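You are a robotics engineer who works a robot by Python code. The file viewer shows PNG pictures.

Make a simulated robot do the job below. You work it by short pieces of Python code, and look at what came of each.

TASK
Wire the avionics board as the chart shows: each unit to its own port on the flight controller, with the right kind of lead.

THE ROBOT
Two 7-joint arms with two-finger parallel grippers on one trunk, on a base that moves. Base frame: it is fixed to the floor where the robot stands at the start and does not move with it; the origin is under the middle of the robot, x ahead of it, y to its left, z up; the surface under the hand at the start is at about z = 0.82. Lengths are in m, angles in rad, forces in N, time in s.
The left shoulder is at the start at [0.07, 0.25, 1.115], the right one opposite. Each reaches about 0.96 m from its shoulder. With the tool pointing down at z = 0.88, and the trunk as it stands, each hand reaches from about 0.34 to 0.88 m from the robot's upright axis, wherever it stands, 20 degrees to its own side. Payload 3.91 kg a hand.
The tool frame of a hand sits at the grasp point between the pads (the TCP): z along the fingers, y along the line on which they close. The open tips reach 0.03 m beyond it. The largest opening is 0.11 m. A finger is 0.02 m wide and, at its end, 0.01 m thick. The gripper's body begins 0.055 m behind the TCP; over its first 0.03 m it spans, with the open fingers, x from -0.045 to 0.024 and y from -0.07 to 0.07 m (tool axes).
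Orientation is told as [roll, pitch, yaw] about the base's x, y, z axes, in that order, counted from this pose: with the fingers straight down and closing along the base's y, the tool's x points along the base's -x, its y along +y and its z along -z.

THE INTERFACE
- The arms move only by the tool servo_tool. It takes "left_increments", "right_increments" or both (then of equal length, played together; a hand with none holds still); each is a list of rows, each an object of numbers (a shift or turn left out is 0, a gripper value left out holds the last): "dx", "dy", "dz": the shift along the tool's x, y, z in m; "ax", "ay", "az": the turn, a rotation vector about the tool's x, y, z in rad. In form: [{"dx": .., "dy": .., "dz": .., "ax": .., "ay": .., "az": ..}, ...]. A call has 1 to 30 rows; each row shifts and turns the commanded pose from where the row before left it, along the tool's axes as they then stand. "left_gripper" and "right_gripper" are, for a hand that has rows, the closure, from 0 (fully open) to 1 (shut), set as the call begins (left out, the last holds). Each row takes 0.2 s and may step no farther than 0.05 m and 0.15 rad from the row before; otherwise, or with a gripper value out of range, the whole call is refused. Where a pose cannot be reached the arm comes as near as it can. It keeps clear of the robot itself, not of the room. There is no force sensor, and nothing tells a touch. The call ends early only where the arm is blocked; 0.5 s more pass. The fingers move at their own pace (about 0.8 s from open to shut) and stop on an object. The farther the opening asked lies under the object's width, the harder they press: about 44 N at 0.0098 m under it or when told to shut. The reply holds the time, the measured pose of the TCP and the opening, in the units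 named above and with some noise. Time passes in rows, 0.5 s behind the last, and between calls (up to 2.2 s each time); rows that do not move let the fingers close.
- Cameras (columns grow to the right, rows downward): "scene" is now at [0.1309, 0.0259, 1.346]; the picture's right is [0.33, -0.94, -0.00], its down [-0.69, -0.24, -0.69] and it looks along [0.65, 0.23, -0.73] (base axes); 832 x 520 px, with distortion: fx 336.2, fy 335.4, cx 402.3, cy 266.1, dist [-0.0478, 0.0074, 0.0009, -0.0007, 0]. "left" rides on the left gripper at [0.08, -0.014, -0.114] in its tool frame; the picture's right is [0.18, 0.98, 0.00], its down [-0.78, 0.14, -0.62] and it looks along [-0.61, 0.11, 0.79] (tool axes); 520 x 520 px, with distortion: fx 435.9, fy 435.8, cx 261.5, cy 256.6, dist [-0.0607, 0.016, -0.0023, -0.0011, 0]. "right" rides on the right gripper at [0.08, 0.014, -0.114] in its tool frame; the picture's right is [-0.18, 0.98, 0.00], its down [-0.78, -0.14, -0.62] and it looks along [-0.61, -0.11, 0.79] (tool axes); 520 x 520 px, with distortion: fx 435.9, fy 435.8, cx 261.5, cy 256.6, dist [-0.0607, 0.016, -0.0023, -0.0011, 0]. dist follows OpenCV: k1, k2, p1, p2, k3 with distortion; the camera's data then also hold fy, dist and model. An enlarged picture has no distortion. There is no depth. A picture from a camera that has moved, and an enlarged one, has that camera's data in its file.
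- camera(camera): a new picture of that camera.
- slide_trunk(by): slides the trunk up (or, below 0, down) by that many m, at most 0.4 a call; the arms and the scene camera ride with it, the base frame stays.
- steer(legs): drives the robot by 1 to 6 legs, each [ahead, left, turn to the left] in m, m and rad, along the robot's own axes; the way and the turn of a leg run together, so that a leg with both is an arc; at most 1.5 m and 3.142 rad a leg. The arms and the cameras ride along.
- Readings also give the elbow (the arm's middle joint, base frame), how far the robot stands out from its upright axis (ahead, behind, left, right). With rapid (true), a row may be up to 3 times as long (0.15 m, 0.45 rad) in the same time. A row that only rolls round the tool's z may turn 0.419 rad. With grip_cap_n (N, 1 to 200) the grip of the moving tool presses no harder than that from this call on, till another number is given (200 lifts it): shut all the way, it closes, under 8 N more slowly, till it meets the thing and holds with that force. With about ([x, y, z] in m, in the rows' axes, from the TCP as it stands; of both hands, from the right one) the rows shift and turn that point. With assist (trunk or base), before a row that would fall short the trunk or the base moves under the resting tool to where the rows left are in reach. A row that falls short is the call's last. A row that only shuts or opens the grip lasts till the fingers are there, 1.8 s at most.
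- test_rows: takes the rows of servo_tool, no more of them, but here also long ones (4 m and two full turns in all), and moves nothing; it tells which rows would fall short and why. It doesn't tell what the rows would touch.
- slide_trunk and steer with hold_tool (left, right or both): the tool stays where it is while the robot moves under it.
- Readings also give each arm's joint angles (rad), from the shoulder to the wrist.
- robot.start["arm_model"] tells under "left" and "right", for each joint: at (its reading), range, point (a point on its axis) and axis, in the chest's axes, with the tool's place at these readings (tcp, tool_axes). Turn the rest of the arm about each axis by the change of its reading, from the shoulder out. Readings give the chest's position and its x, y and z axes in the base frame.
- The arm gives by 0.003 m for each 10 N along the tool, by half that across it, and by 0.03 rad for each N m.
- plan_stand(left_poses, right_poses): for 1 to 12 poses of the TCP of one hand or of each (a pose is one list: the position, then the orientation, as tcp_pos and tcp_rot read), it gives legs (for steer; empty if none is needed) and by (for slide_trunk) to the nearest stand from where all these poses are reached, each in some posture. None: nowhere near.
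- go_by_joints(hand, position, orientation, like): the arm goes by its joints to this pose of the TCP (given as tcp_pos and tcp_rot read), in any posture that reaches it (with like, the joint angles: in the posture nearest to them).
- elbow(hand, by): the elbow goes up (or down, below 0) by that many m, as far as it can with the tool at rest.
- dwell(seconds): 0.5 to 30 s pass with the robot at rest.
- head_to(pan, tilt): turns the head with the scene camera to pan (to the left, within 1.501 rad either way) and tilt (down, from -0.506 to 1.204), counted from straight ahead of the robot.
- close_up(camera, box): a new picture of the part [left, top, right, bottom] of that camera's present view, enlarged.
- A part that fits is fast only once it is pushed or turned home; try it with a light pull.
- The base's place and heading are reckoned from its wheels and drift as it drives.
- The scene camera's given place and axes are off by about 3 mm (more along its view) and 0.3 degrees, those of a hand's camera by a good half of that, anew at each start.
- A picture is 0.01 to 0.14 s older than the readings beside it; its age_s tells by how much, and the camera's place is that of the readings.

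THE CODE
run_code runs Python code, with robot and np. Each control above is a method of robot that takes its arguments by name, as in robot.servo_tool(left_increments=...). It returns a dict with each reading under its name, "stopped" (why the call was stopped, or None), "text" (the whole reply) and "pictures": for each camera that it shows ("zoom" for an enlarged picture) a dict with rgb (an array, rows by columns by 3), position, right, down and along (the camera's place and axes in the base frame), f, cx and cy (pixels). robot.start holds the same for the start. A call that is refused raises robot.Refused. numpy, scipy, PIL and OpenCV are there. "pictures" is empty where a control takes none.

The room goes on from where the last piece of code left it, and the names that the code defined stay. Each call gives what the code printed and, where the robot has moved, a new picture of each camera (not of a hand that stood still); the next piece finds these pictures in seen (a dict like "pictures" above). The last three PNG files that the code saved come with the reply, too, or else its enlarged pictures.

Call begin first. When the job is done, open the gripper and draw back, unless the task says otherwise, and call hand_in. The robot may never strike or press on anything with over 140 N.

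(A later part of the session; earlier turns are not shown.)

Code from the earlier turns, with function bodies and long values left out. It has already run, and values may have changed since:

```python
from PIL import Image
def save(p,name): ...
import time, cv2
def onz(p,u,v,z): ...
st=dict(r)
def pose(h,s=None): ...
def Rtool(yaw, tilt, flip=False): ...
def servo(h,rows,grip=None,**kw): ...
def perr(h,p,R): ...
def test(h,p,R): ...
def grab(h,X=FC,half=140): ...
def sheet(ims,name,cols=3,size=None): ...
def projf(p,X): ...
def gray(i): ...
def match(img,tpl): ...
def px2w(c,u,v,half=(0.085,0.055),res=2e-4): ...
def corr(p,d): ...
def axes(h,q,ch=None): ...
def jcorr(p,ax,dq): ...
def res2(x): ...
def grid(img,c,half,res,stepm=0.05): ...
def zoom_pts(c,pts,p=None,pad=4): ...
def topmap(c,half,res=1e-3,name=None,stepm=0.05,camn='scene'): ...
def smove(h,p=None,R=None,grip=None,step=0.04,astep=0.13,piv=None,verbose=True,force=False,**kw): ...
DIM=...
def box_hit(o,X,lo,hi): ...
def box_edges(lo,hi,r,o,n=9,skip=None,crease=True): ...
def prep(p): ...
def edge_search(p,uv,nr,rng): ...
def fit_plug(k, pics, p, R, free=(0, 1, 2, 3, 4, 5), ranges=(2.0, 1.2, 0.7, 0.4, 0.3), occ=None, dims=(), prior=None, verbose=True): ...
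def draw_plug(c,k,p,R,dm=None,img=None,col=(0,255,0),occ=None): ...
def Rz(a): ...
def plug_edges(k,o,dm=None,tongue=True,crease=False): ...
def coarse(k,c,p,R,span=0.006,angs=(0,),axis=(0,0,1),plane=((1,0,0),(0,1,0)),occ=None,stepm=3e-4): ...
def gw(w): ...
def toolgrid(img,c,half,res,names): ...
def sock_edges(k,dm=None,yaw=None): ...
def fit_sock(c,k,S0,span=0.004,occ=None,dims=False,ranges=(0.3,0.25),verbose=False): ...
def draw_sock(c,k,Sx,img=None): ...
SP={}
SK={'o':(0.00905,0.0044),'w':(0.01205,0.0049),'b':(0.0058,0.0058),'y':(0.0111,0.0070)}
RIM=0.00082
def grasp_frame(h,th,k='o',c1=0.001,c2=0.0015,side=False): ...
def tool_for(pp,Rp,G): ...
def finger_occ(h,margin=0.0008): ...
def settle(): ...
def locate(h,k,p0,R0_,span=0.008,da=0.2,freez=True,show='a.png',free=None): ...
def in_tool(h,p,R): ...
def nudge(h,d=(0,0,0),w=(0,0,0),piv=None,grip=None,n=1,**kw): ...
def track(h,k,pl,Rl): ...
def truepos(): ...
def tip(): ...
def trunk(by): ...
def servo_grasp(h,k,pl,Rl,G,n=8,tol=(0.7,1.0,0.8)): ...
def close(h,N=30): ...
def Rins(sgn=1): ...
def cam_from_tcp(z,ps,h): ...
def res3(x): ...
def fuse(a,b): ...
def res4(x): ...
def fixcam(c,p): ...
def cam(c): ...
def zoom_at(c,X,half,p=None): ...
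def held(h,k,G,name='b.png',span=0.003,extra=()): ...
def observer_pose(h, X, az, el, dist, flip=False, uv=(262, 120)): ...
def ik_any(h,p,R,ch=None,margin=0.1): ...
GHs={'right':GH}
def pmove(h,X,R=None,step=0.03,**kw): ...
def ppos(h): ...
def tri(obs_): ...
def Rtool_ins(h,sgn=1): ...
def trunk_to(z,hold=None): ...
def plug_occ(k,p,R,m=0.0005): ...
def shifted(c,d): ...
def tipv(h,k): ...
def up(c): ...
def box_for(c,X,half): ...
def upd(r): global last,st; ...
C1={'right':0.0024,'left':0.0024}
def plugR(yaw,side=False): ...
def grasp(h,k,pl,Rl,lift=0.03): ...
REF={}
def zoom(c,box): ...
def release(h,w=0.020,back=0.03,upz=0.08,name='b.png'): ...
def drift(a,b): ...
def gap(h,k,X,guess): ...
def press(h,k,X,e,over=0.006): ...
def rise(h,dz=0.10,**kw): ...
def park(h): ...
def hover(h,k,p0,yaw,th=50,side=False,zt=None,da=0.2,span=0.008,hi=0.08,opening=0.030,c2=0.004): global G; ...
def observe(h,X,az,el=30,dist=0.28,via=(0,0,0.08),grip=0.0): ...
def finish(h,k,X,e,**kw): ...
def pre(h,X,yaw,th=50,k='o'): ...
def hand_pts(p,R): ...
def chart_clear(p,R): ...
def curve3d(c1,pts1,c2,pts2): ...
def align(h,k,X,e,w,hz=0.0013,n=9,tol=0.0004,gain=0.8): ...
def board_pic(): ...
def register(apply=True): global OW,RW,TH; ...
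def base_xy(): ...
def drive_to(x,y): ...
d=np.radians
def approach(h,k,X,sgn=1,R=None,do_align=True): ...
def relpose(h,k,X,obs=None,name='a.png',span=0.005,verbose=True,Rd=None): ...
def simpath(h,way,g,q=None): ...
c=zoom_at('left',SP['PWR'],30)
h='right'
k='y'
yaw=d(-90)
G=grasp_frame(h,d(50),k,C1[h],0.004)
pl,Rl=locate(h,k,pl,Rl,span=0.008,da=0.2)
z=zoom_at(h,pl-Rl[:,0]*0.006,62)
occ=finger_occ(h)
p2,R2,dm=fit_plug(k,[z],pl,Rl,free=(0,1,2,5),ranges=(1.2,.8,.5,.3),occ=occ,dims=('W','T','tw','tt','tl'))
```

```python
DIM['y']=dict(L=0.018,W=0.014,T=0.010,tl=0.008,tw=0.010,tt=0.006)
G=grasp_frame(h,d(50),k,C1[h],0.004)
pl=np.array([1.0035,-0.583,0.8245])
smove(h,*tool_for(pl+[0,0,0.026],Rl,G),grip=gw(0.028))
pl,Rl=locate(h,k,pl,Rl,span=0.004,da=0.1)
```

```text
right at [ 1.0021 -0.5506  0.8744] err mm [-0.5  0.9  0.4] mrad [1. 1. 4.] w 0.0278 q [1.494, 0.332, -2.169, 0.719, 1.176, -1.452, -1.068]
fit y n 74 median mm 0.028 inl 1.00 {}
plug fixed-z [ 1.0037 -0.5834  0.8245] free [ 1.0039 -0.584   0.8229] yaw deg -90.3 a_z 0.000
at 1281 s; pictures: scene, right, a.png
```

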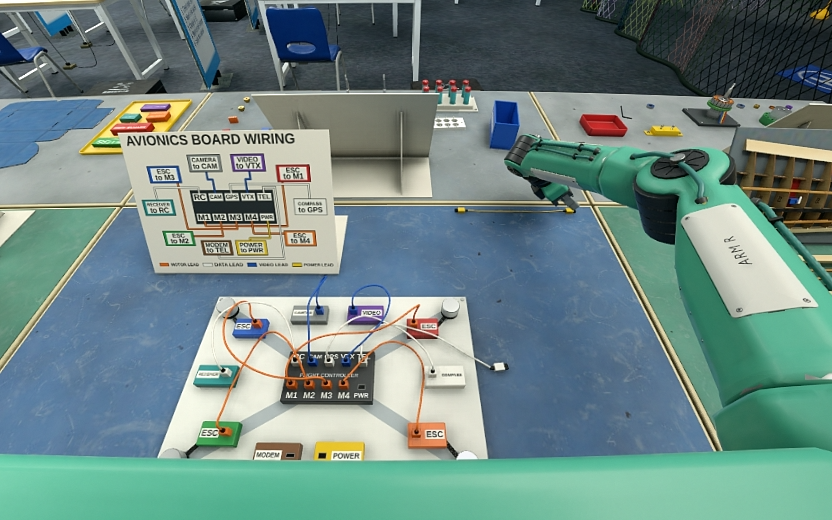

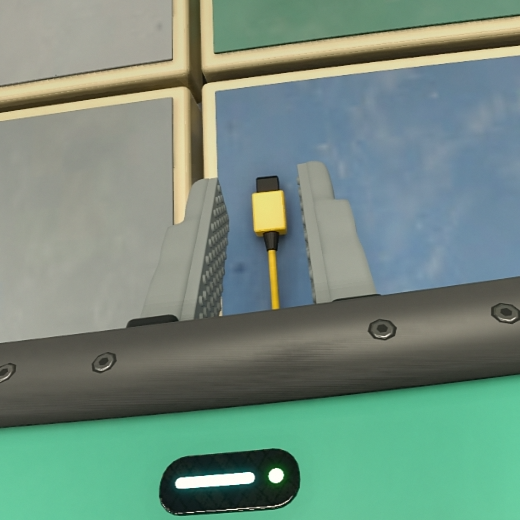

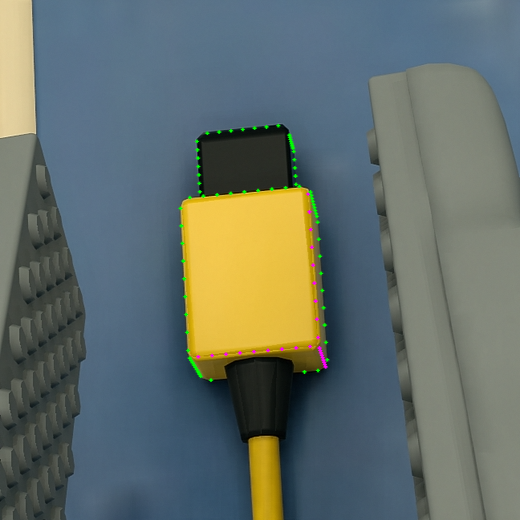

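```python
grasp(h,k,pl,Rl,lift=0.04)
pmove(h,[0.93,-0.52,0.97],Rtool(d(80),d(-20)),step=0.02)
pmove(h,[0.86,-0.45,1.10],Rtool(d(60),d(15)),step=0.02)
pmove(h,[0.80,-0.47,1.20],Rtool(d(10),d(35)),step=0.02)
```

```text
grasp err a,side,z mm [-0.7 -1.  -4.4] mrad [ 0. -4.  0.]
 grasp err a,side,z mm [-1.7  1.  -0.2] mrad [ 1. -3. -2.]
 grasp err a,side,z mm [-0.7 -0.2  0.8] mrad [ 1. -4. -2.]
fit y n 39 median mm 0.013 inl 1.00 {}
held: in tool [0.0039 0.     0.041 ] slip mm (a,w,t) [ 0.52 -0.05  0.92] turn deg [-0.  -1.7 -0.1] width 0.013
right at [ 0.9316 -0.5035  1.0086] err mm [ 1.5  0.9 -1.4] mrad [-9. -3.  0.] w 0.013 q [1.723, 0.651, -1.874, 1.192, 1.499, -1.637, -0.881]
right at [ 0.8569 -0.4571  1.1401] err mm [-0.3  1.1  0.5] mrad [ 6.  3. -3.] w 0.013 q [1.836, 0.969, -1.621, 1.574, 1.826, -1.496, -0.438]
right at [ 0.7782 -0.4704  1.2374] err mm [ 1.7 -3.2 -1.6] mrad [1. 1. 0.] w 0.013 q [2.007, 1.213, -1.538, 2.012, 1.534, -1.407, 0.648]
at 1295 s; pictures: scene, right, a.png, b.png
```

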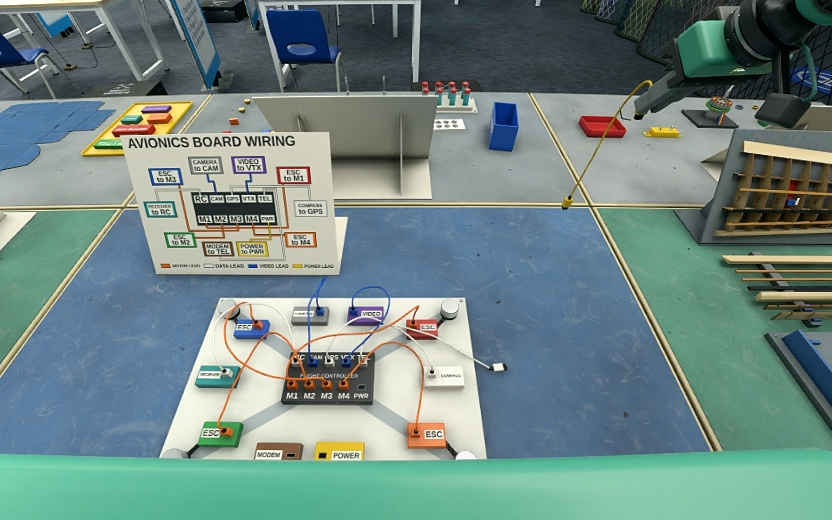

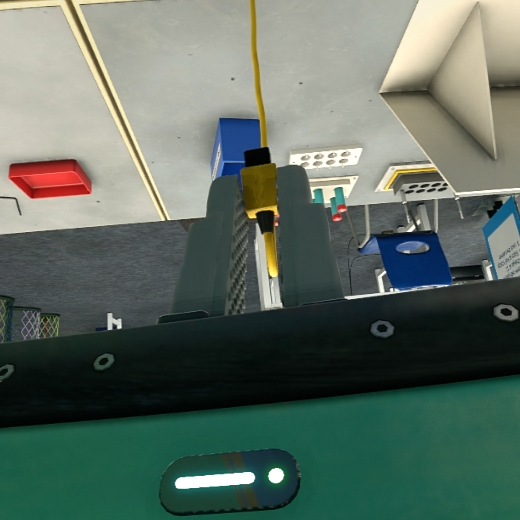

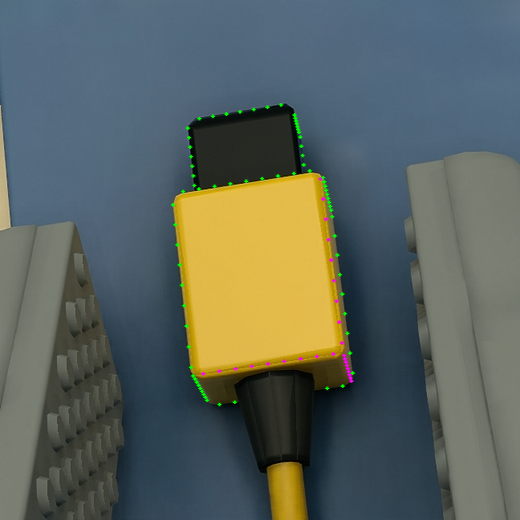

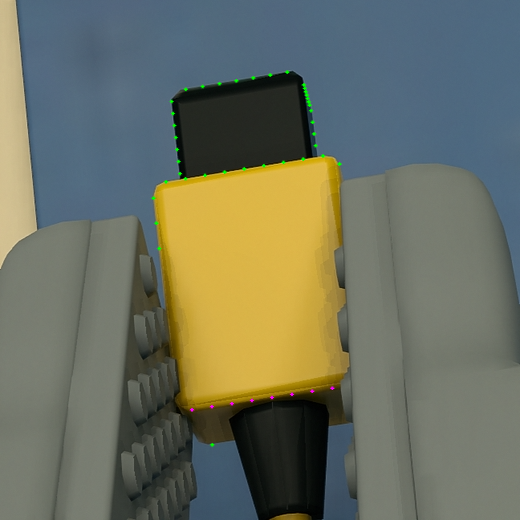

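```python
drive_to(0,0)
register()
print(ppos(h), st['chest position'])
simpath('right',[([0.55,-0.36,1.18],Rtool(d(-30),d(30))),([0.495,-0.225,1.14],Rtool(d(-60),d(25))),([0.495,-0.225,1.06],Rtool(d(-60),d(30))),([0.51,-0.12,0.97],Rtool(d(-45),d(40))),([0.54,-0.059,0.9],Rtool(0,d(42)))],GHs[h])
```

```text
base [-0.0022 -0.0017 -0.0123]
[0.3 0.8] 0.99 | [0.2 0.8] 0.96 | [0.5 0.8] 0.97 | [-0.   0.8] 0.96 | [0.5 0.7] 0.93 | [-0.1  0.6] 0.98 | [0.2 0.7] 0.97 | 
turn mrad -1.3 shift at centre mm [0.2 0.7]
[ 0.5873 -0.3539  1.1996] [0.0386, -0.075, 1.1997]
[0.55, -0.36, 1.18] [ 2.05  1.08 -1.61  2.07  1.42 -1.75  1.44] 0.0000
[0.495, -0.225, 1.14] [ 2.01  0.7  -1.64  2.09  1.67 -1.92  2.36] 0.0000
[0.495, -0.225, 1.06] [ 1.91  0.67 -1.76  2.17  1.48 -1.87  2.47] 0.0000
[0.51, -0.12, 0.97] [ 1.76  0.32 -1.9   2.11  1.2  -1.83  2.55] 0.0000
[0.54, -0.059, 0.9] [ 1.74  0.34 -2.12  2.17  0.69 -1.36  2.08] 0.0000
at 1298 s; pictures: scene, right, left, 2320_zoom.png
```

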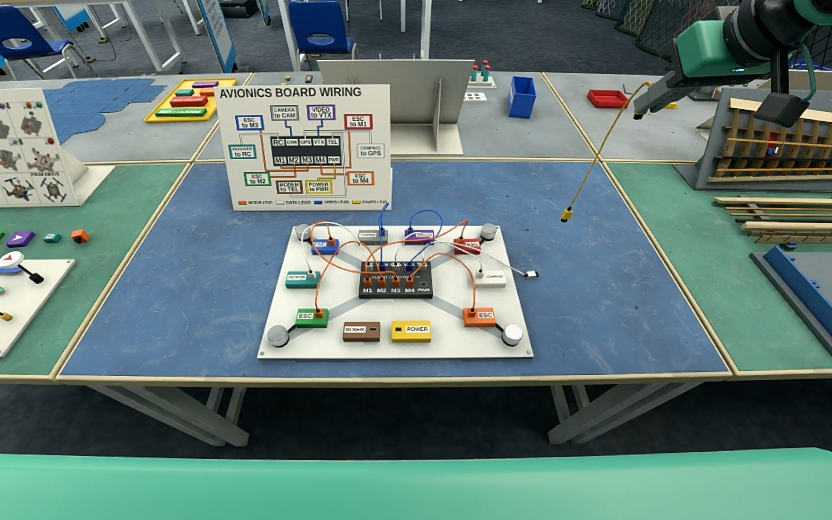

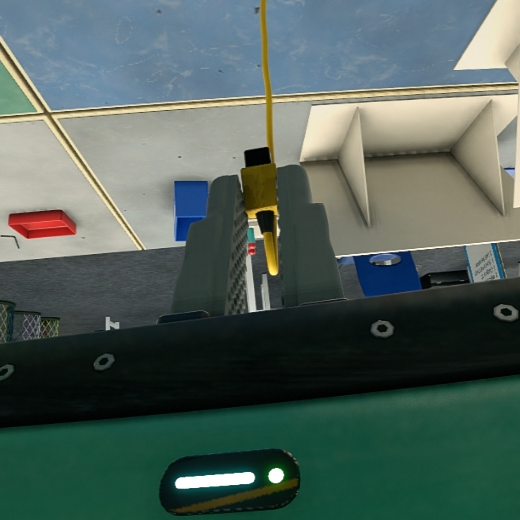

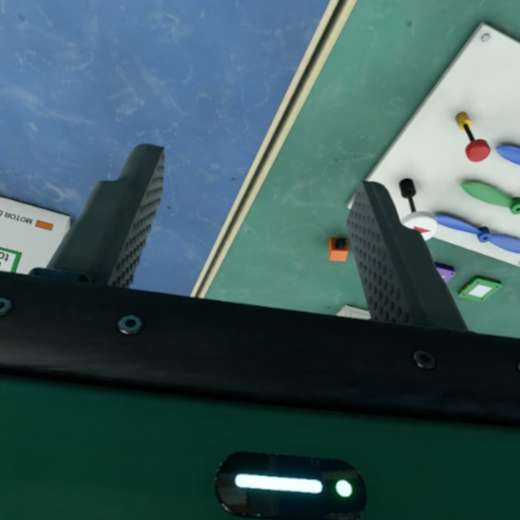

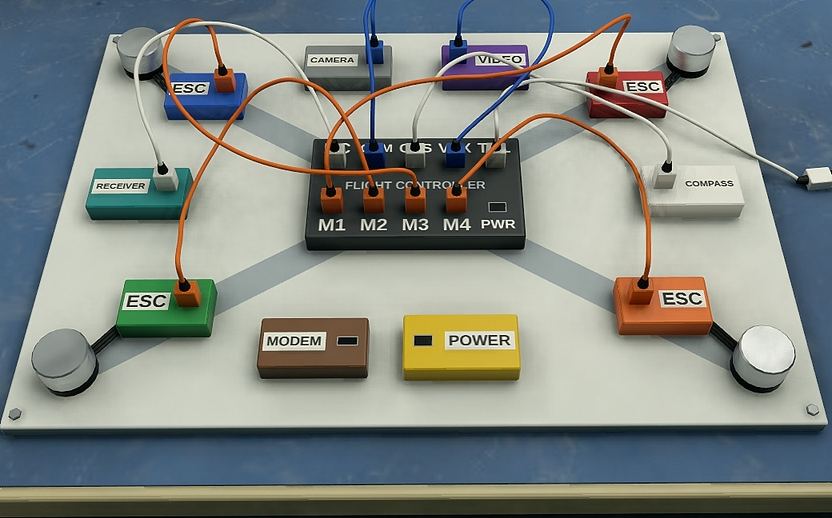

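```python
pmove(h,[0.55,-0.33,1.18],Rtool(d(-30),d(30)),step=0.02)
pmove(h,[0.49,-0.225,1.12],Rtool(d(-60),d(27)),step=0.02)
observe('left',np.array([0.51,-0.24,0.87]),100,el=28,dist=.50,via=(0,0.04,0.06),grip=gw(0.09))
robot.dwell(seconds=1)
c1=zoom_at('left',[0.51,-0.25,0.87],100); save(c1,'a.png')
c2=zoom('scene',[460,230,600,330]); save(c2,'b.png')
```

```text
right at [ 0.5308 -0.3207  1.2173] err mm [ 4.3 -0.7  0.2] mrad [10.  4.  2.] w 0.013 q [2.042, 1.018, -1.597, 2.1, 1.435, -1.773, 1.524]
right at [ 0.4833 -0.2093  1.1586] err mm [-1.  -2.6 -0.3] mrad [-4. -5. -6.] w 0.013 q [2.145, 0.675, -1.838, 2.131, 1.686, -1.775, 2.388]
left at [0.4378 0.06   1.0676] err mm [ 1.9 -0.6  0.5] mrad [-1. -2.  0.] w 0.0896 q [1.845, 0.899, -1.84, 2.32, 1.653, -0.681, 0.007]
at 1311 s; pictures: scene, right, left, a.png, b.png
```

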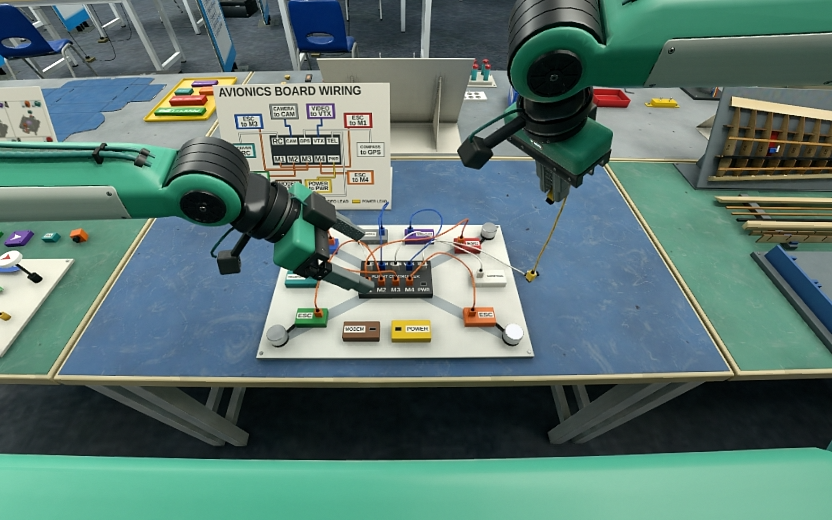

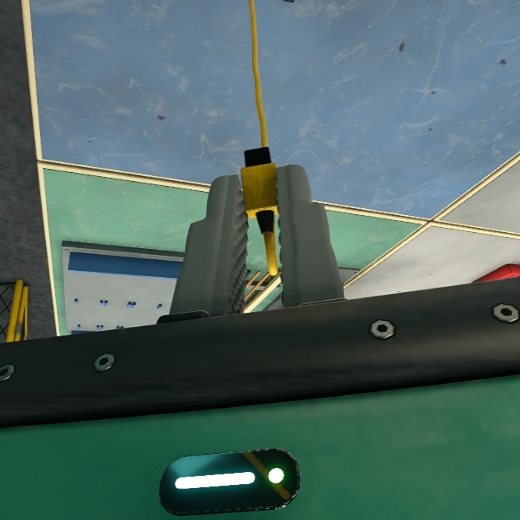

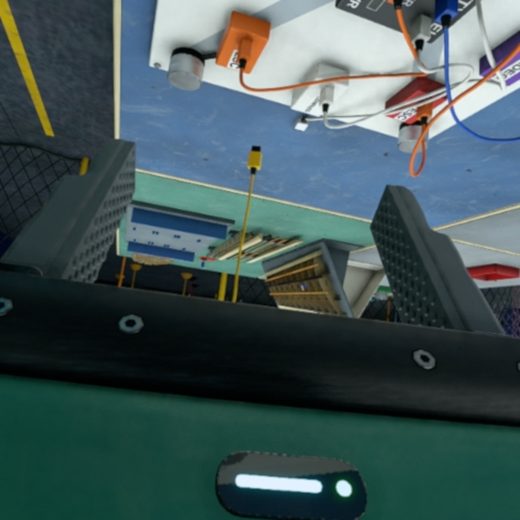

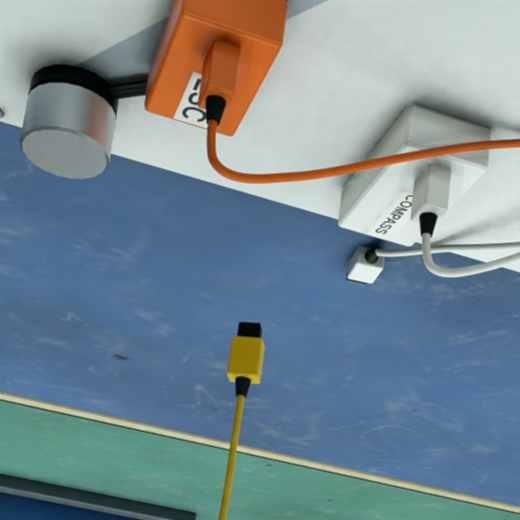

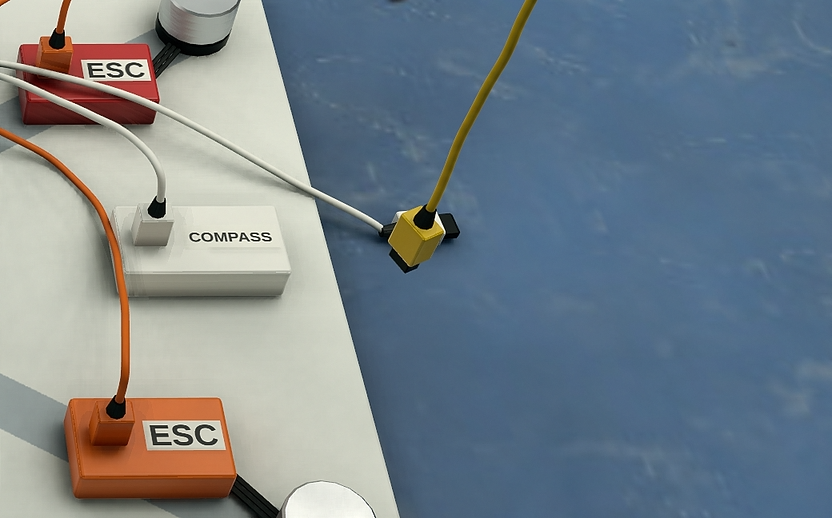

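```python
tipw=tri([(c1,250,324),(c2,404,267)]); print(tipw, ppos(h), tipw-ppos(h))
print('boot',tri([(c1,242,394),(c2,430,207)]))
print('board pt', onz(c2,130,296,0.83), onz(c2,150,398,0.85), onz(c2,350,330,0.83))
```

```text
[ 0.5112 -0.2616  0.8925] [ 0.491  -0.224   1.1202] [ 0.0202 -0.0376 -0.2277]
boot [ 0.5127 -0.2616  0.9259]
board pt [ 0.5423 -0.1722  0.83  ] [ 0.4801 -0.1668  0.85  ] [ 0.5233 -0.2607  0.83  ]
at 1311 s; pictures: none, as the robot has not moved
```

```python
pmove(h,[0.490,-0.214,1.068],step=0.012,verbose=False)
robot.dwell(seconds=0.7)
a=zoom('scene',[460,230,600,330])
pmove(h,[0.484,-0.155,1.025],Rtool(d(-60),d(30)),step=0.012)
b=zoom('scene',[460,230,600,330]); c=zoom_at('left',[0.51,-0.22,0.85],100)
sheet([a['rgb'][:,156:676],b['rgb'][:,156:676],up(c)],'a.png',3,500)
```

```text
right at [ 0.4767 -0.1402  1.063 ] err mm [-1.3  0.1 -0.5] mrad [-5.  1. -3.] w 0.013 q [1.981, 0.442, -1.906, 2.135, 1.56, -1.71, 2.653]
at 1315 s; pictures: scene, right, a.png
```

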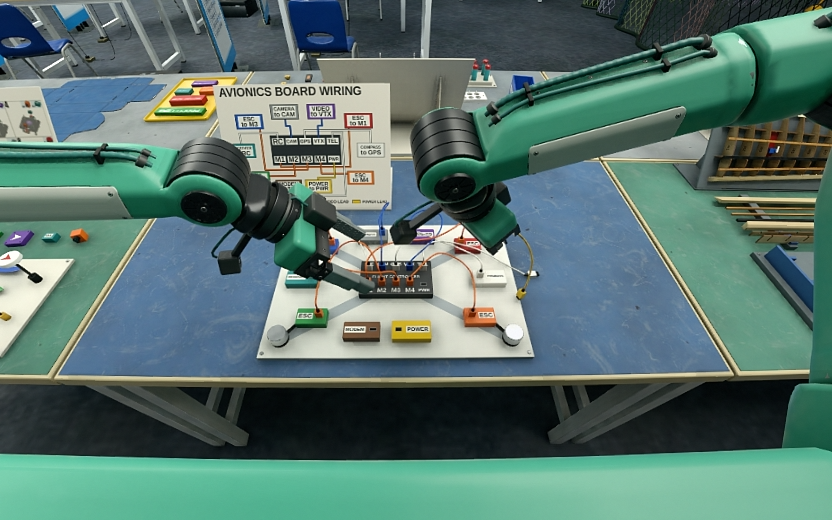

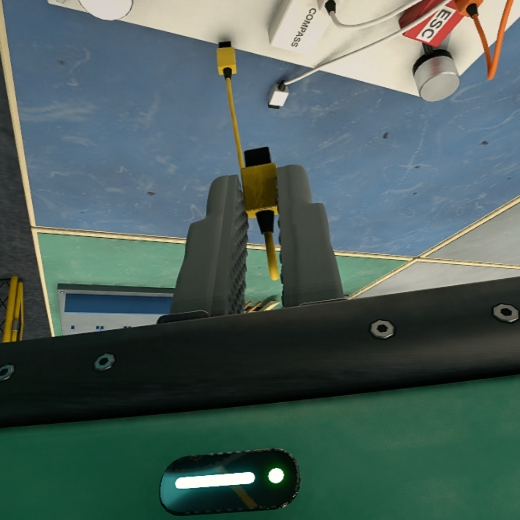

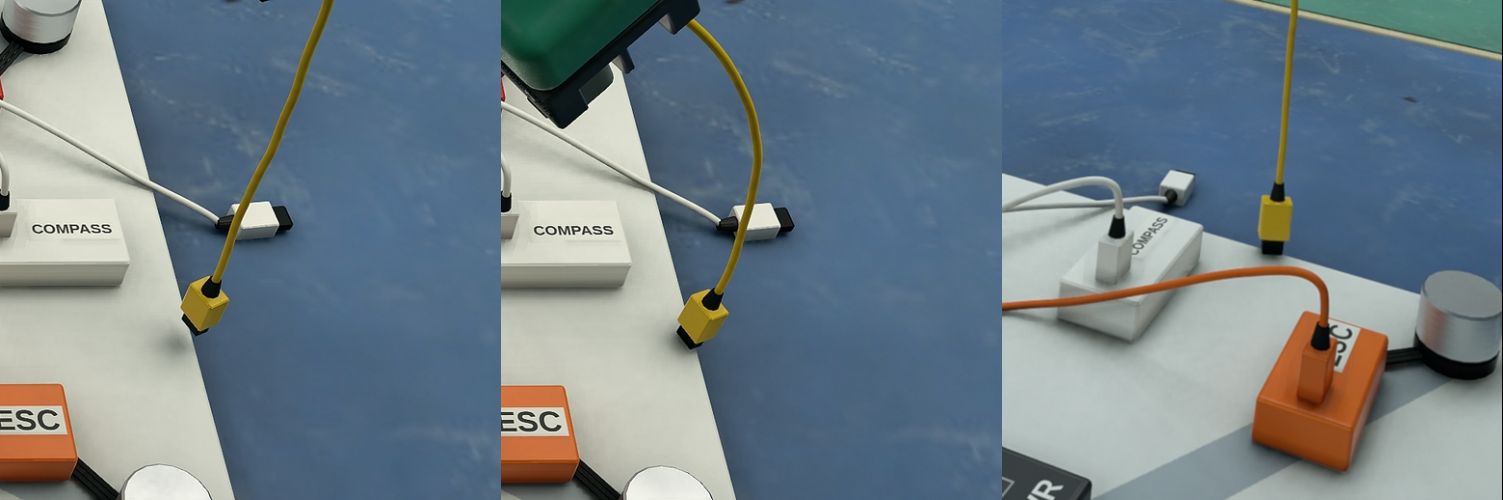

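```python
pmove(h,[0.495,-0.095,0.99],Rtool(d(-55),d(36)),step=0.010)
b=zoom('scene',[460,230,600,330]); c=zoom_at('left',[0.51,-0.22,0.85],100)
sheet([b['rgb'][:,156:676],up(c)],'a.png',2,500)
```

```text
right at [ 0.4825 -0.0756  1.0258] err mm [ 0.5 -2.2 -0.3] mrad [-1.  3.  3.] w 0.013 q [1.913, 0.213, -1.953, 2.037, 1.475, -1.726, 2.716]
at 1317 s; pictures: scene, right, a.png
```

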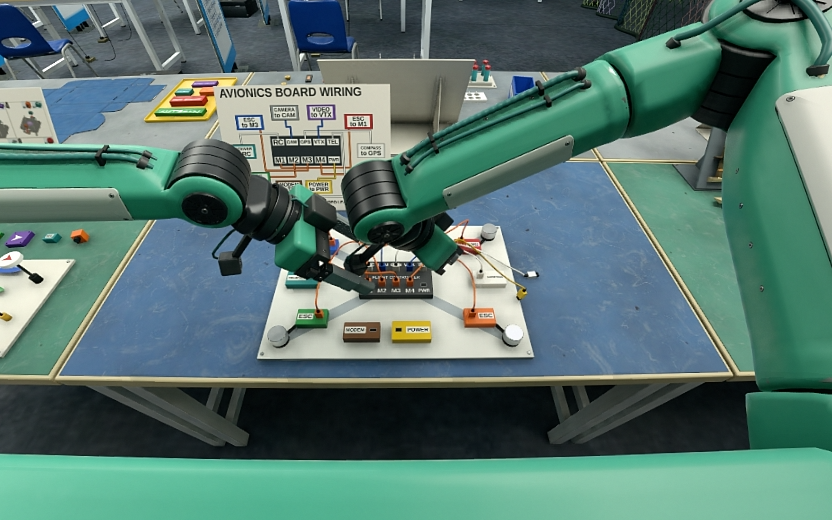

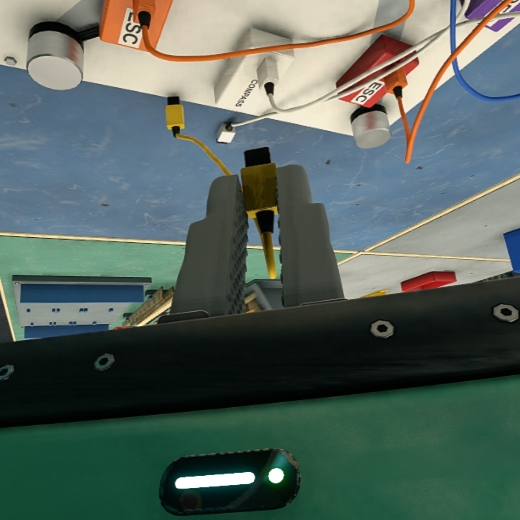

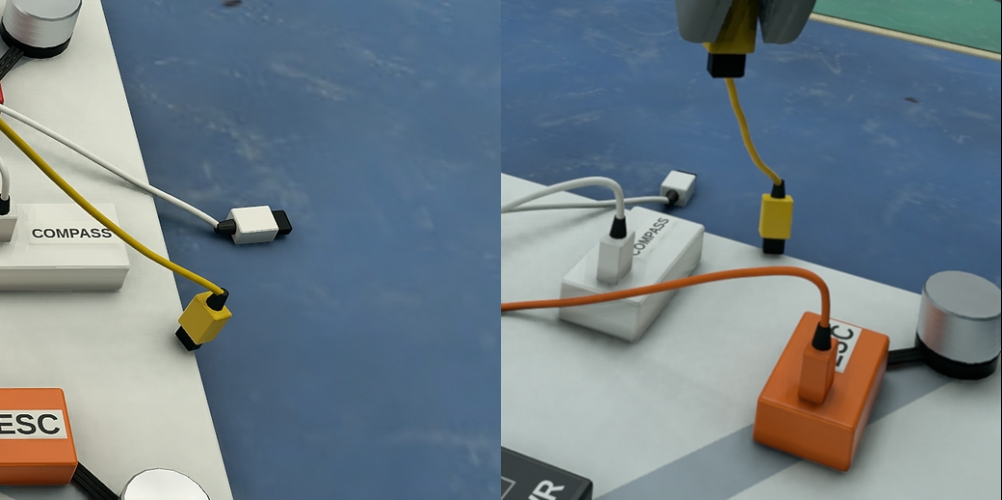

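```python
p,R=pose('left'); smove('left',p+[0,0.14,0.03],R,verbose=False)
pmove(h,[0.50,-0.055,0.99],Rtool(d(-50),d(38)),step=0.008)
b=zoom('scene',[460,230,600,330]); c=zoom_at('left',[0.51,-0.22,0.85],90)
sheet([b['rgb'][:,156:676],up(c)],'a.png',2,500)
```

```text
right at [ 0.4837 -0.039   1.0233] err mm [2.  1.  1.4] mrad [ 6. -2. -1.] w 0.013 q [1.913, 0.112, -1.95, 1.983, 1.456, -1.73, 2.667]
at 1321 s; pictures: scene, right, left, a.png
```

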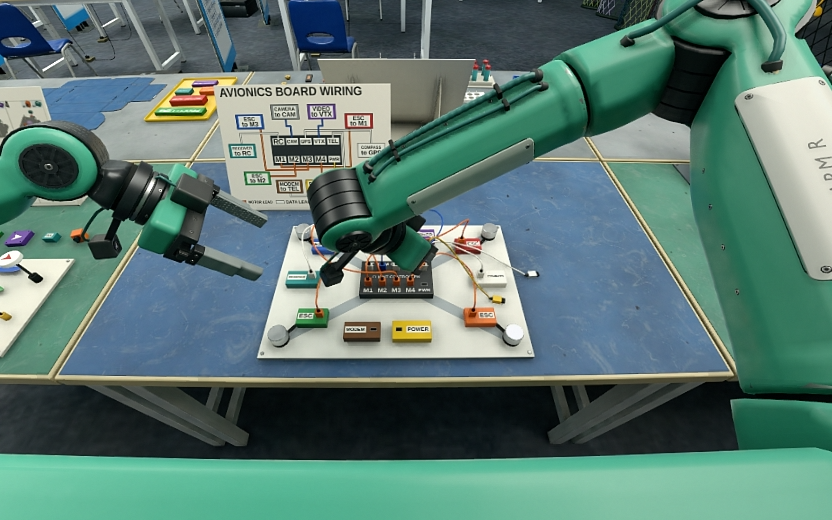

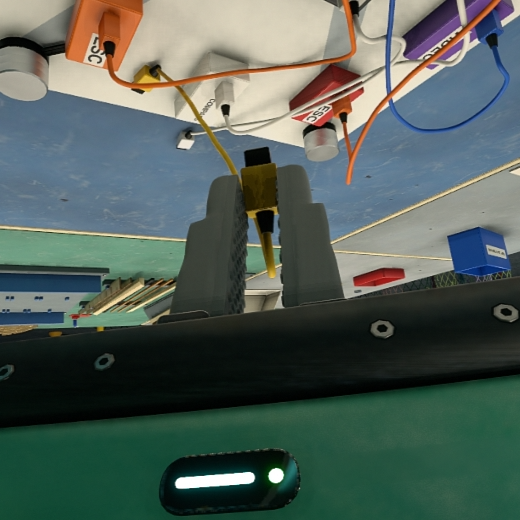

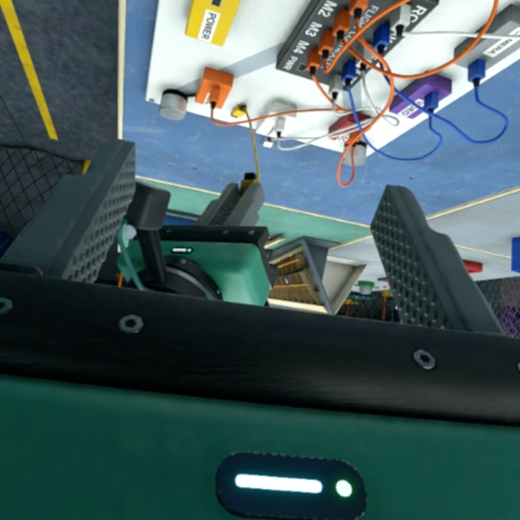

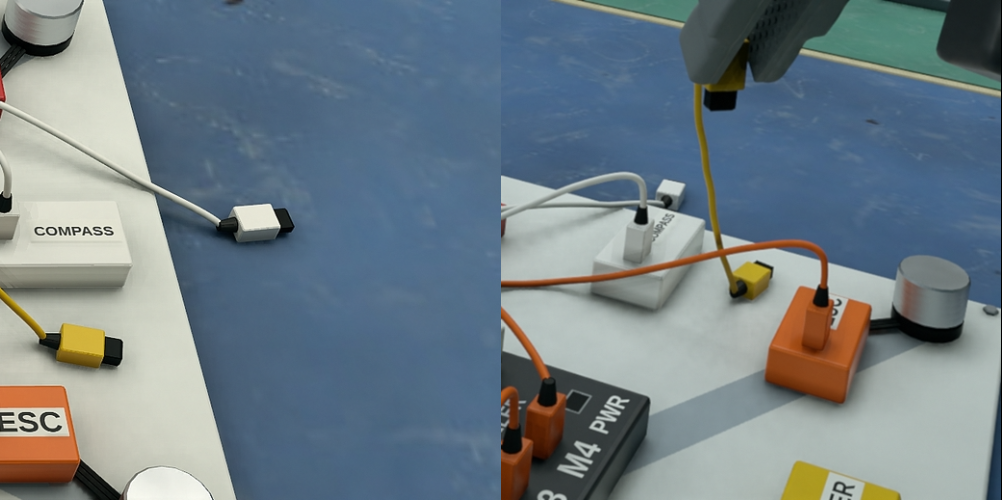

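```python
X=SP['PWR']
pmove(h,X+[-0.015,0,0.07],Rtool(d(-20),d(42)),step=0.015)
pmove(h,X+[-0.006,0,0.04],Rtool_ins(h),step=0.015)
observe('left',X,52,el=35,dist=.34,via=(0,0.04,0.06),grip=gw(0.07))
Image.fromarray(up(zoom_at('left',X+[0,0,0.02],100))).save('a.png')
```

```text
right at [ 0.5026 -0.0499  0.953 ] err mm [-0.9 -0.7  0.1] mrad [-3.  2. -1.] w 0.013 q [1.862, 0.164, -2.147, 2.124, 0.986, -1.489, 2.421]
right at [ 0.5091 -0.0609  0.9232] err mm [0.3 2.3 0. ] mrad [ 1. -5.  1.] w 0.013 q [1.85, 0.257, -2.251, 2.187, 0.724, -1.279, 2.224]
left at [0.6285 0.0623 0.994 ] err mm [-2.4  0.4 -0.2] mrad [-0.  1.  0.] w 0.0696 q [1.578, 0.494, -1.714, 1.346, 2.229, -1.346, -1.494]
at 1327 s; pictures: scene, right, left, a.png
```

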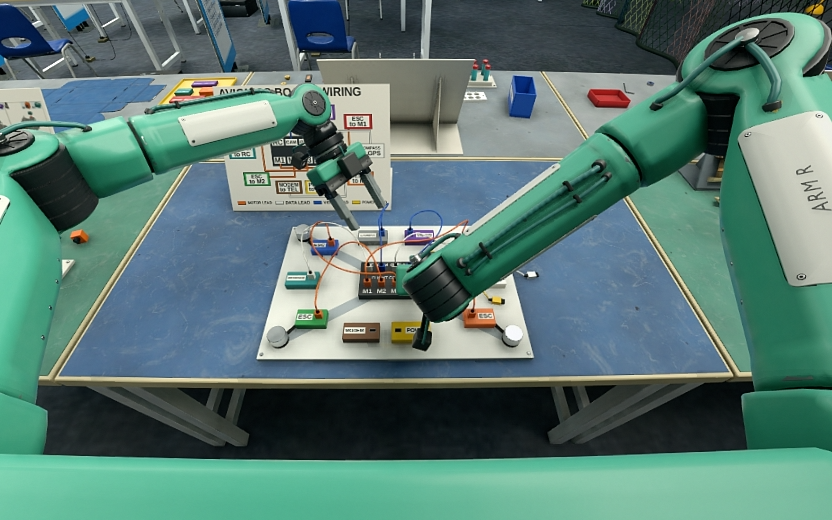

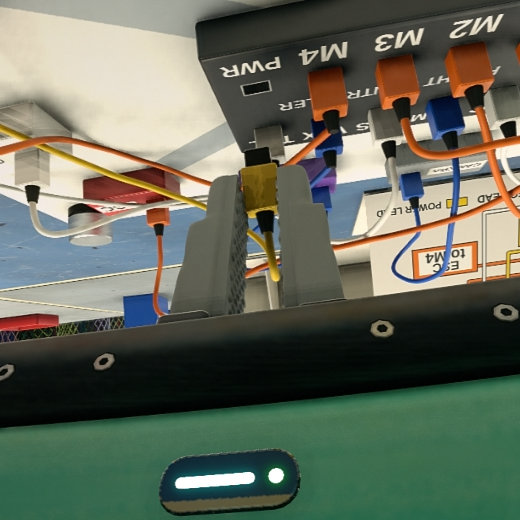

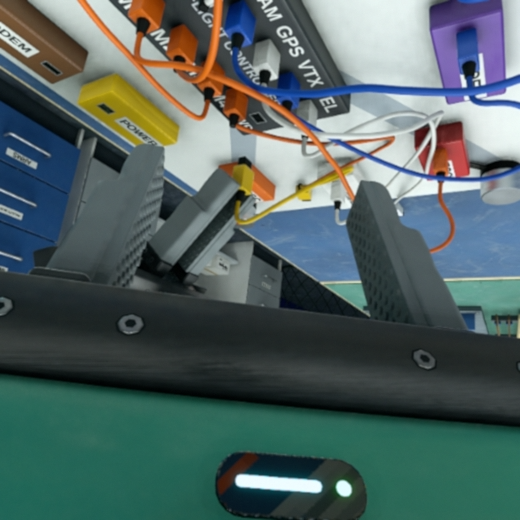

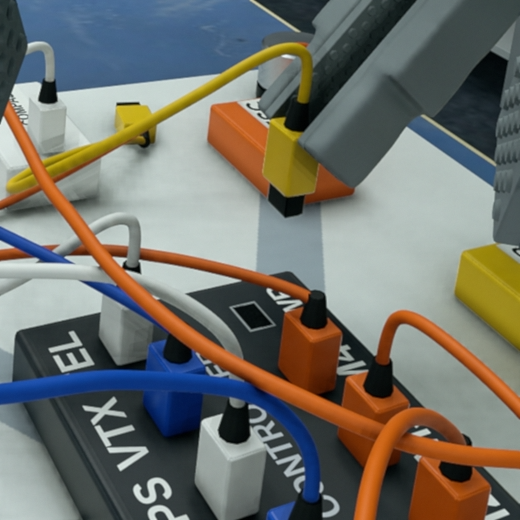

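```python
e,w=approach(h,k,X,do_align=False)
```

```text
right at [ 0.5152 -0.0569  0.8991] err mm [ 0.2 -1.8  0.1] mrad [ 0.  4. -5.] w 0.013 q [1.74, 0.265, -2.239, 2.135, 0.639, -1.311, 2.199]
fit y n 39 median mm 0.011 inl 0.97 {}
held: in tool [ 0.0039 -0.0001  0.0413] slip mm (a,w,t) [ 0.2   0.11 -0.18] turn deg [ 0.  -0.7  0.1] width 0.013
 tip-socket mm [-1.2   1.42  7.56] own view only [-0.29  1.54  7.14] tilt deg [-2.   0.1 -4. ]
at 1329 s; pictures: scene, right, b.png
```

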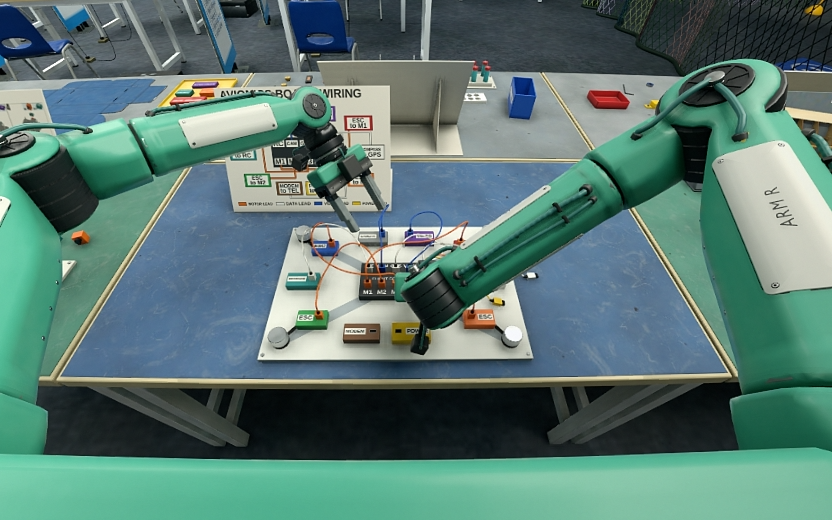

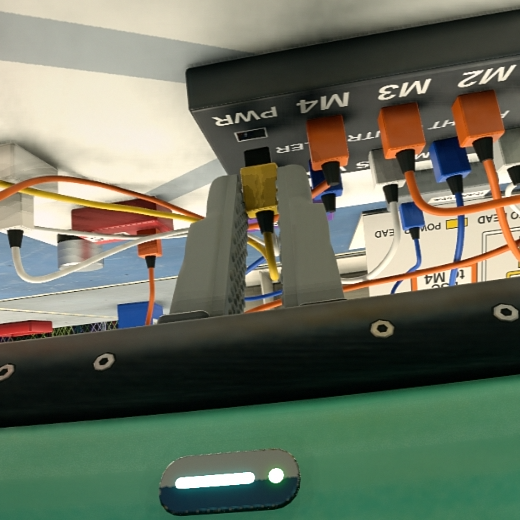

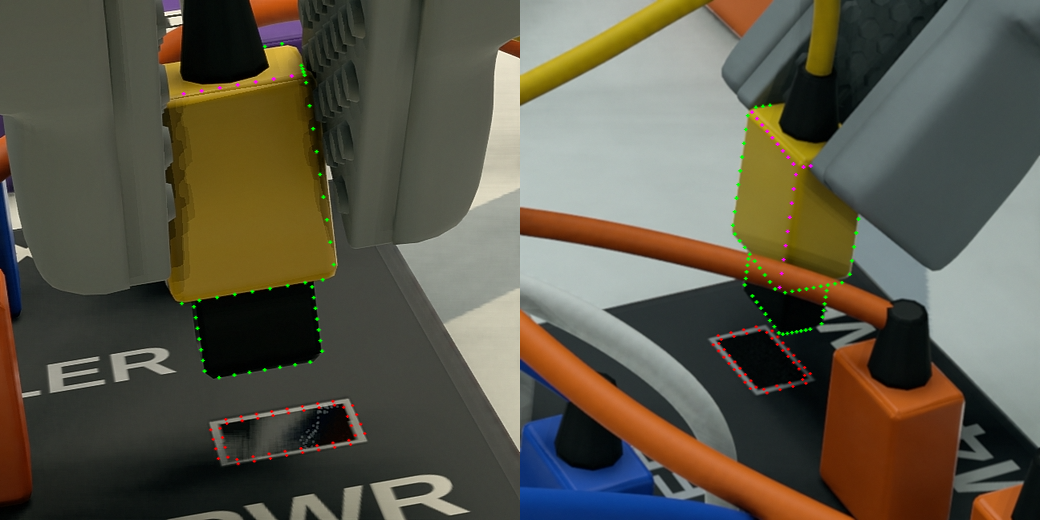

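```python
_edge_search=edge_search
MASKC=None
def cmask(p):
    key='mask'+str(MASKC)
    if key not in p or p.get('maskid')!=id(p['rgb']):
        hsv=cv2.cvtColor(p['rgb'],cv2.COLOR_RGB2HSV); m=np.zeros(hsv.shape[:2],bool)
        for lo,hi in MASKC: m|=(hsv[...,0]>=lo)&(hsv[...,0]<=hi)&(hsv[...,1]>130)&(hsv[...,2]>45)
        m=cv2.morphologyEx(m.astype(np.uint8),cv2.MORPH_OPEN,np.ones((5,5),np.uint8))
        p[key]=cv2.dilate(m,np.ones((11,11),np.uint8))>0; p['maskid']=id(p['rgb'])
    return p[key]
def edge_search(p,uv,nr,rng):
    s,g=_edge_search(p,uv,nr,rng)
    if MASKC:
        m=cmask(p); u=np.clip(np.round(uv[:,0]).astype(int),0,m.shape[1]-1); v=np.clip(np.round(uv[:,1]).astype(int),0,m.shape[0]-1); g=g*~m[v,u]
    return s,g
MASKC=((0,15),)
e,w=relpose(h,k,X,name='b.png',span=0.004)
Image.fromarray((REF['co']['rgb']*(~cmask(REF['co']))[...,None]).astype(np.uint8)).save('a.png')
```

```text
tip-socket mm [-0.96  1.65  7.59] own view only [-0.29  1.54  7.14] tilt deg [-0.2 -2.1  0.2]
at 1329 s; pictures: b.png, a.png
```

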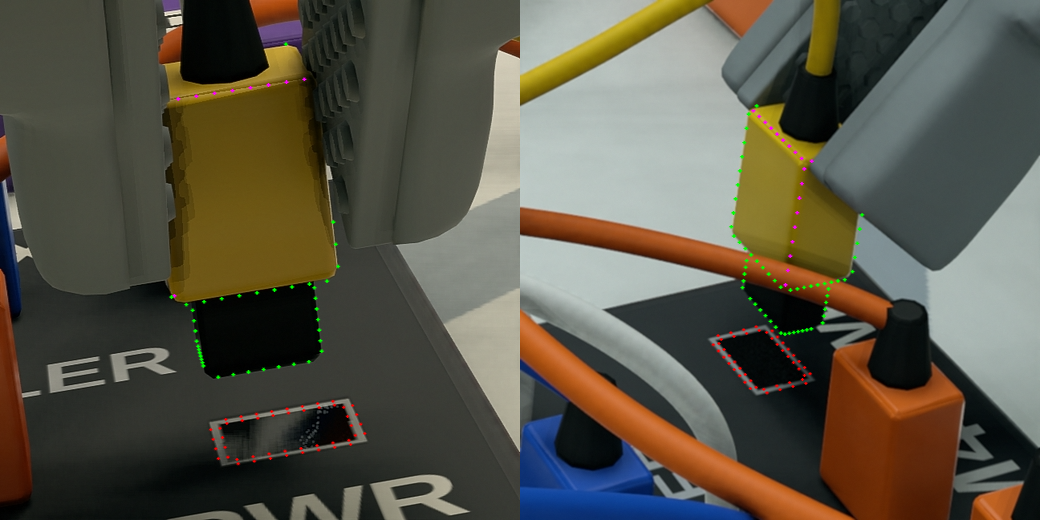

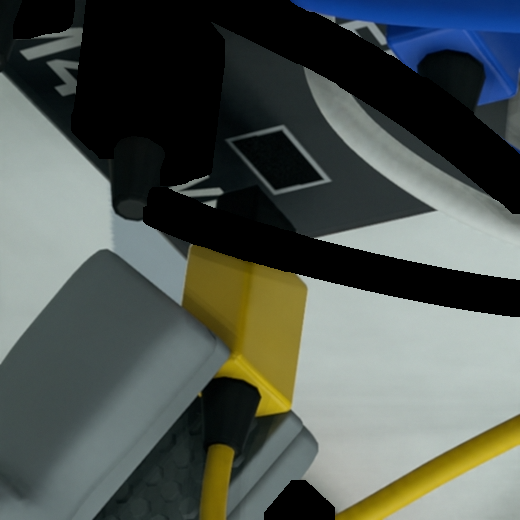

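```python
_rp2=relpose
def relpose(*a,**kw):
    e,w=_rp2(*a,**kw); return e,w*WG
WG=0.0
e,w=align(h,k,X,e,np.array([0,-0.0175,0]))
```

```text
cmd [ 0.77 -1.32 -3.77] tip-socket mm [1.15 0.11 4.15] own view only [1.49 0.   3.89] tilt deg [-0.2 -0.7  0.2]
cmd [-0.52 -0.05 -1.71] tip-socket mm [0.06 0.57 3.  ] own view only [0.97 0.4  2.28] tilt deg [-0.1 -0.9  0.2]
cmd [-0.03 -0.25 -0.85] tip-socket mm [ 0.07 -0.05  1.66] own view only [-0.41 -0.09  1.67] tilt deg [-0.2 -0.1  0.3]
at 1331 s; pictures: scene, right, a.png
```

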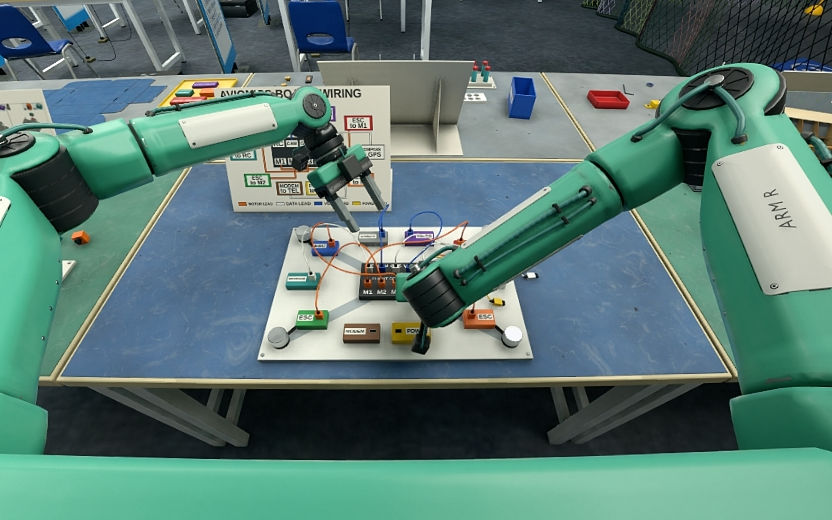

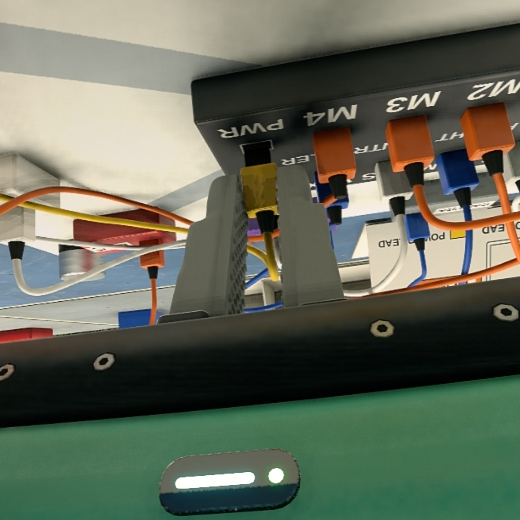

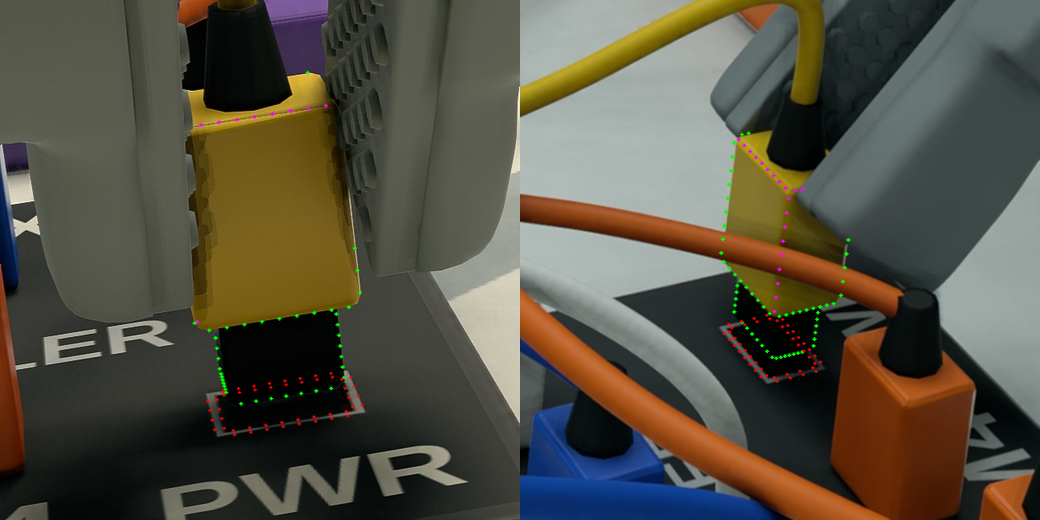

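```python
ok=finish(h,k,X,e,w=0.018)
```

```text
gap mm 4.82
gap mm -0.32
gap mm -0.34 overtravel 0.0080
light pull: gap mm -0.40
ok True
released gap -0.30
at 1337 s; pictures: scene, right, a.png, b.png
```

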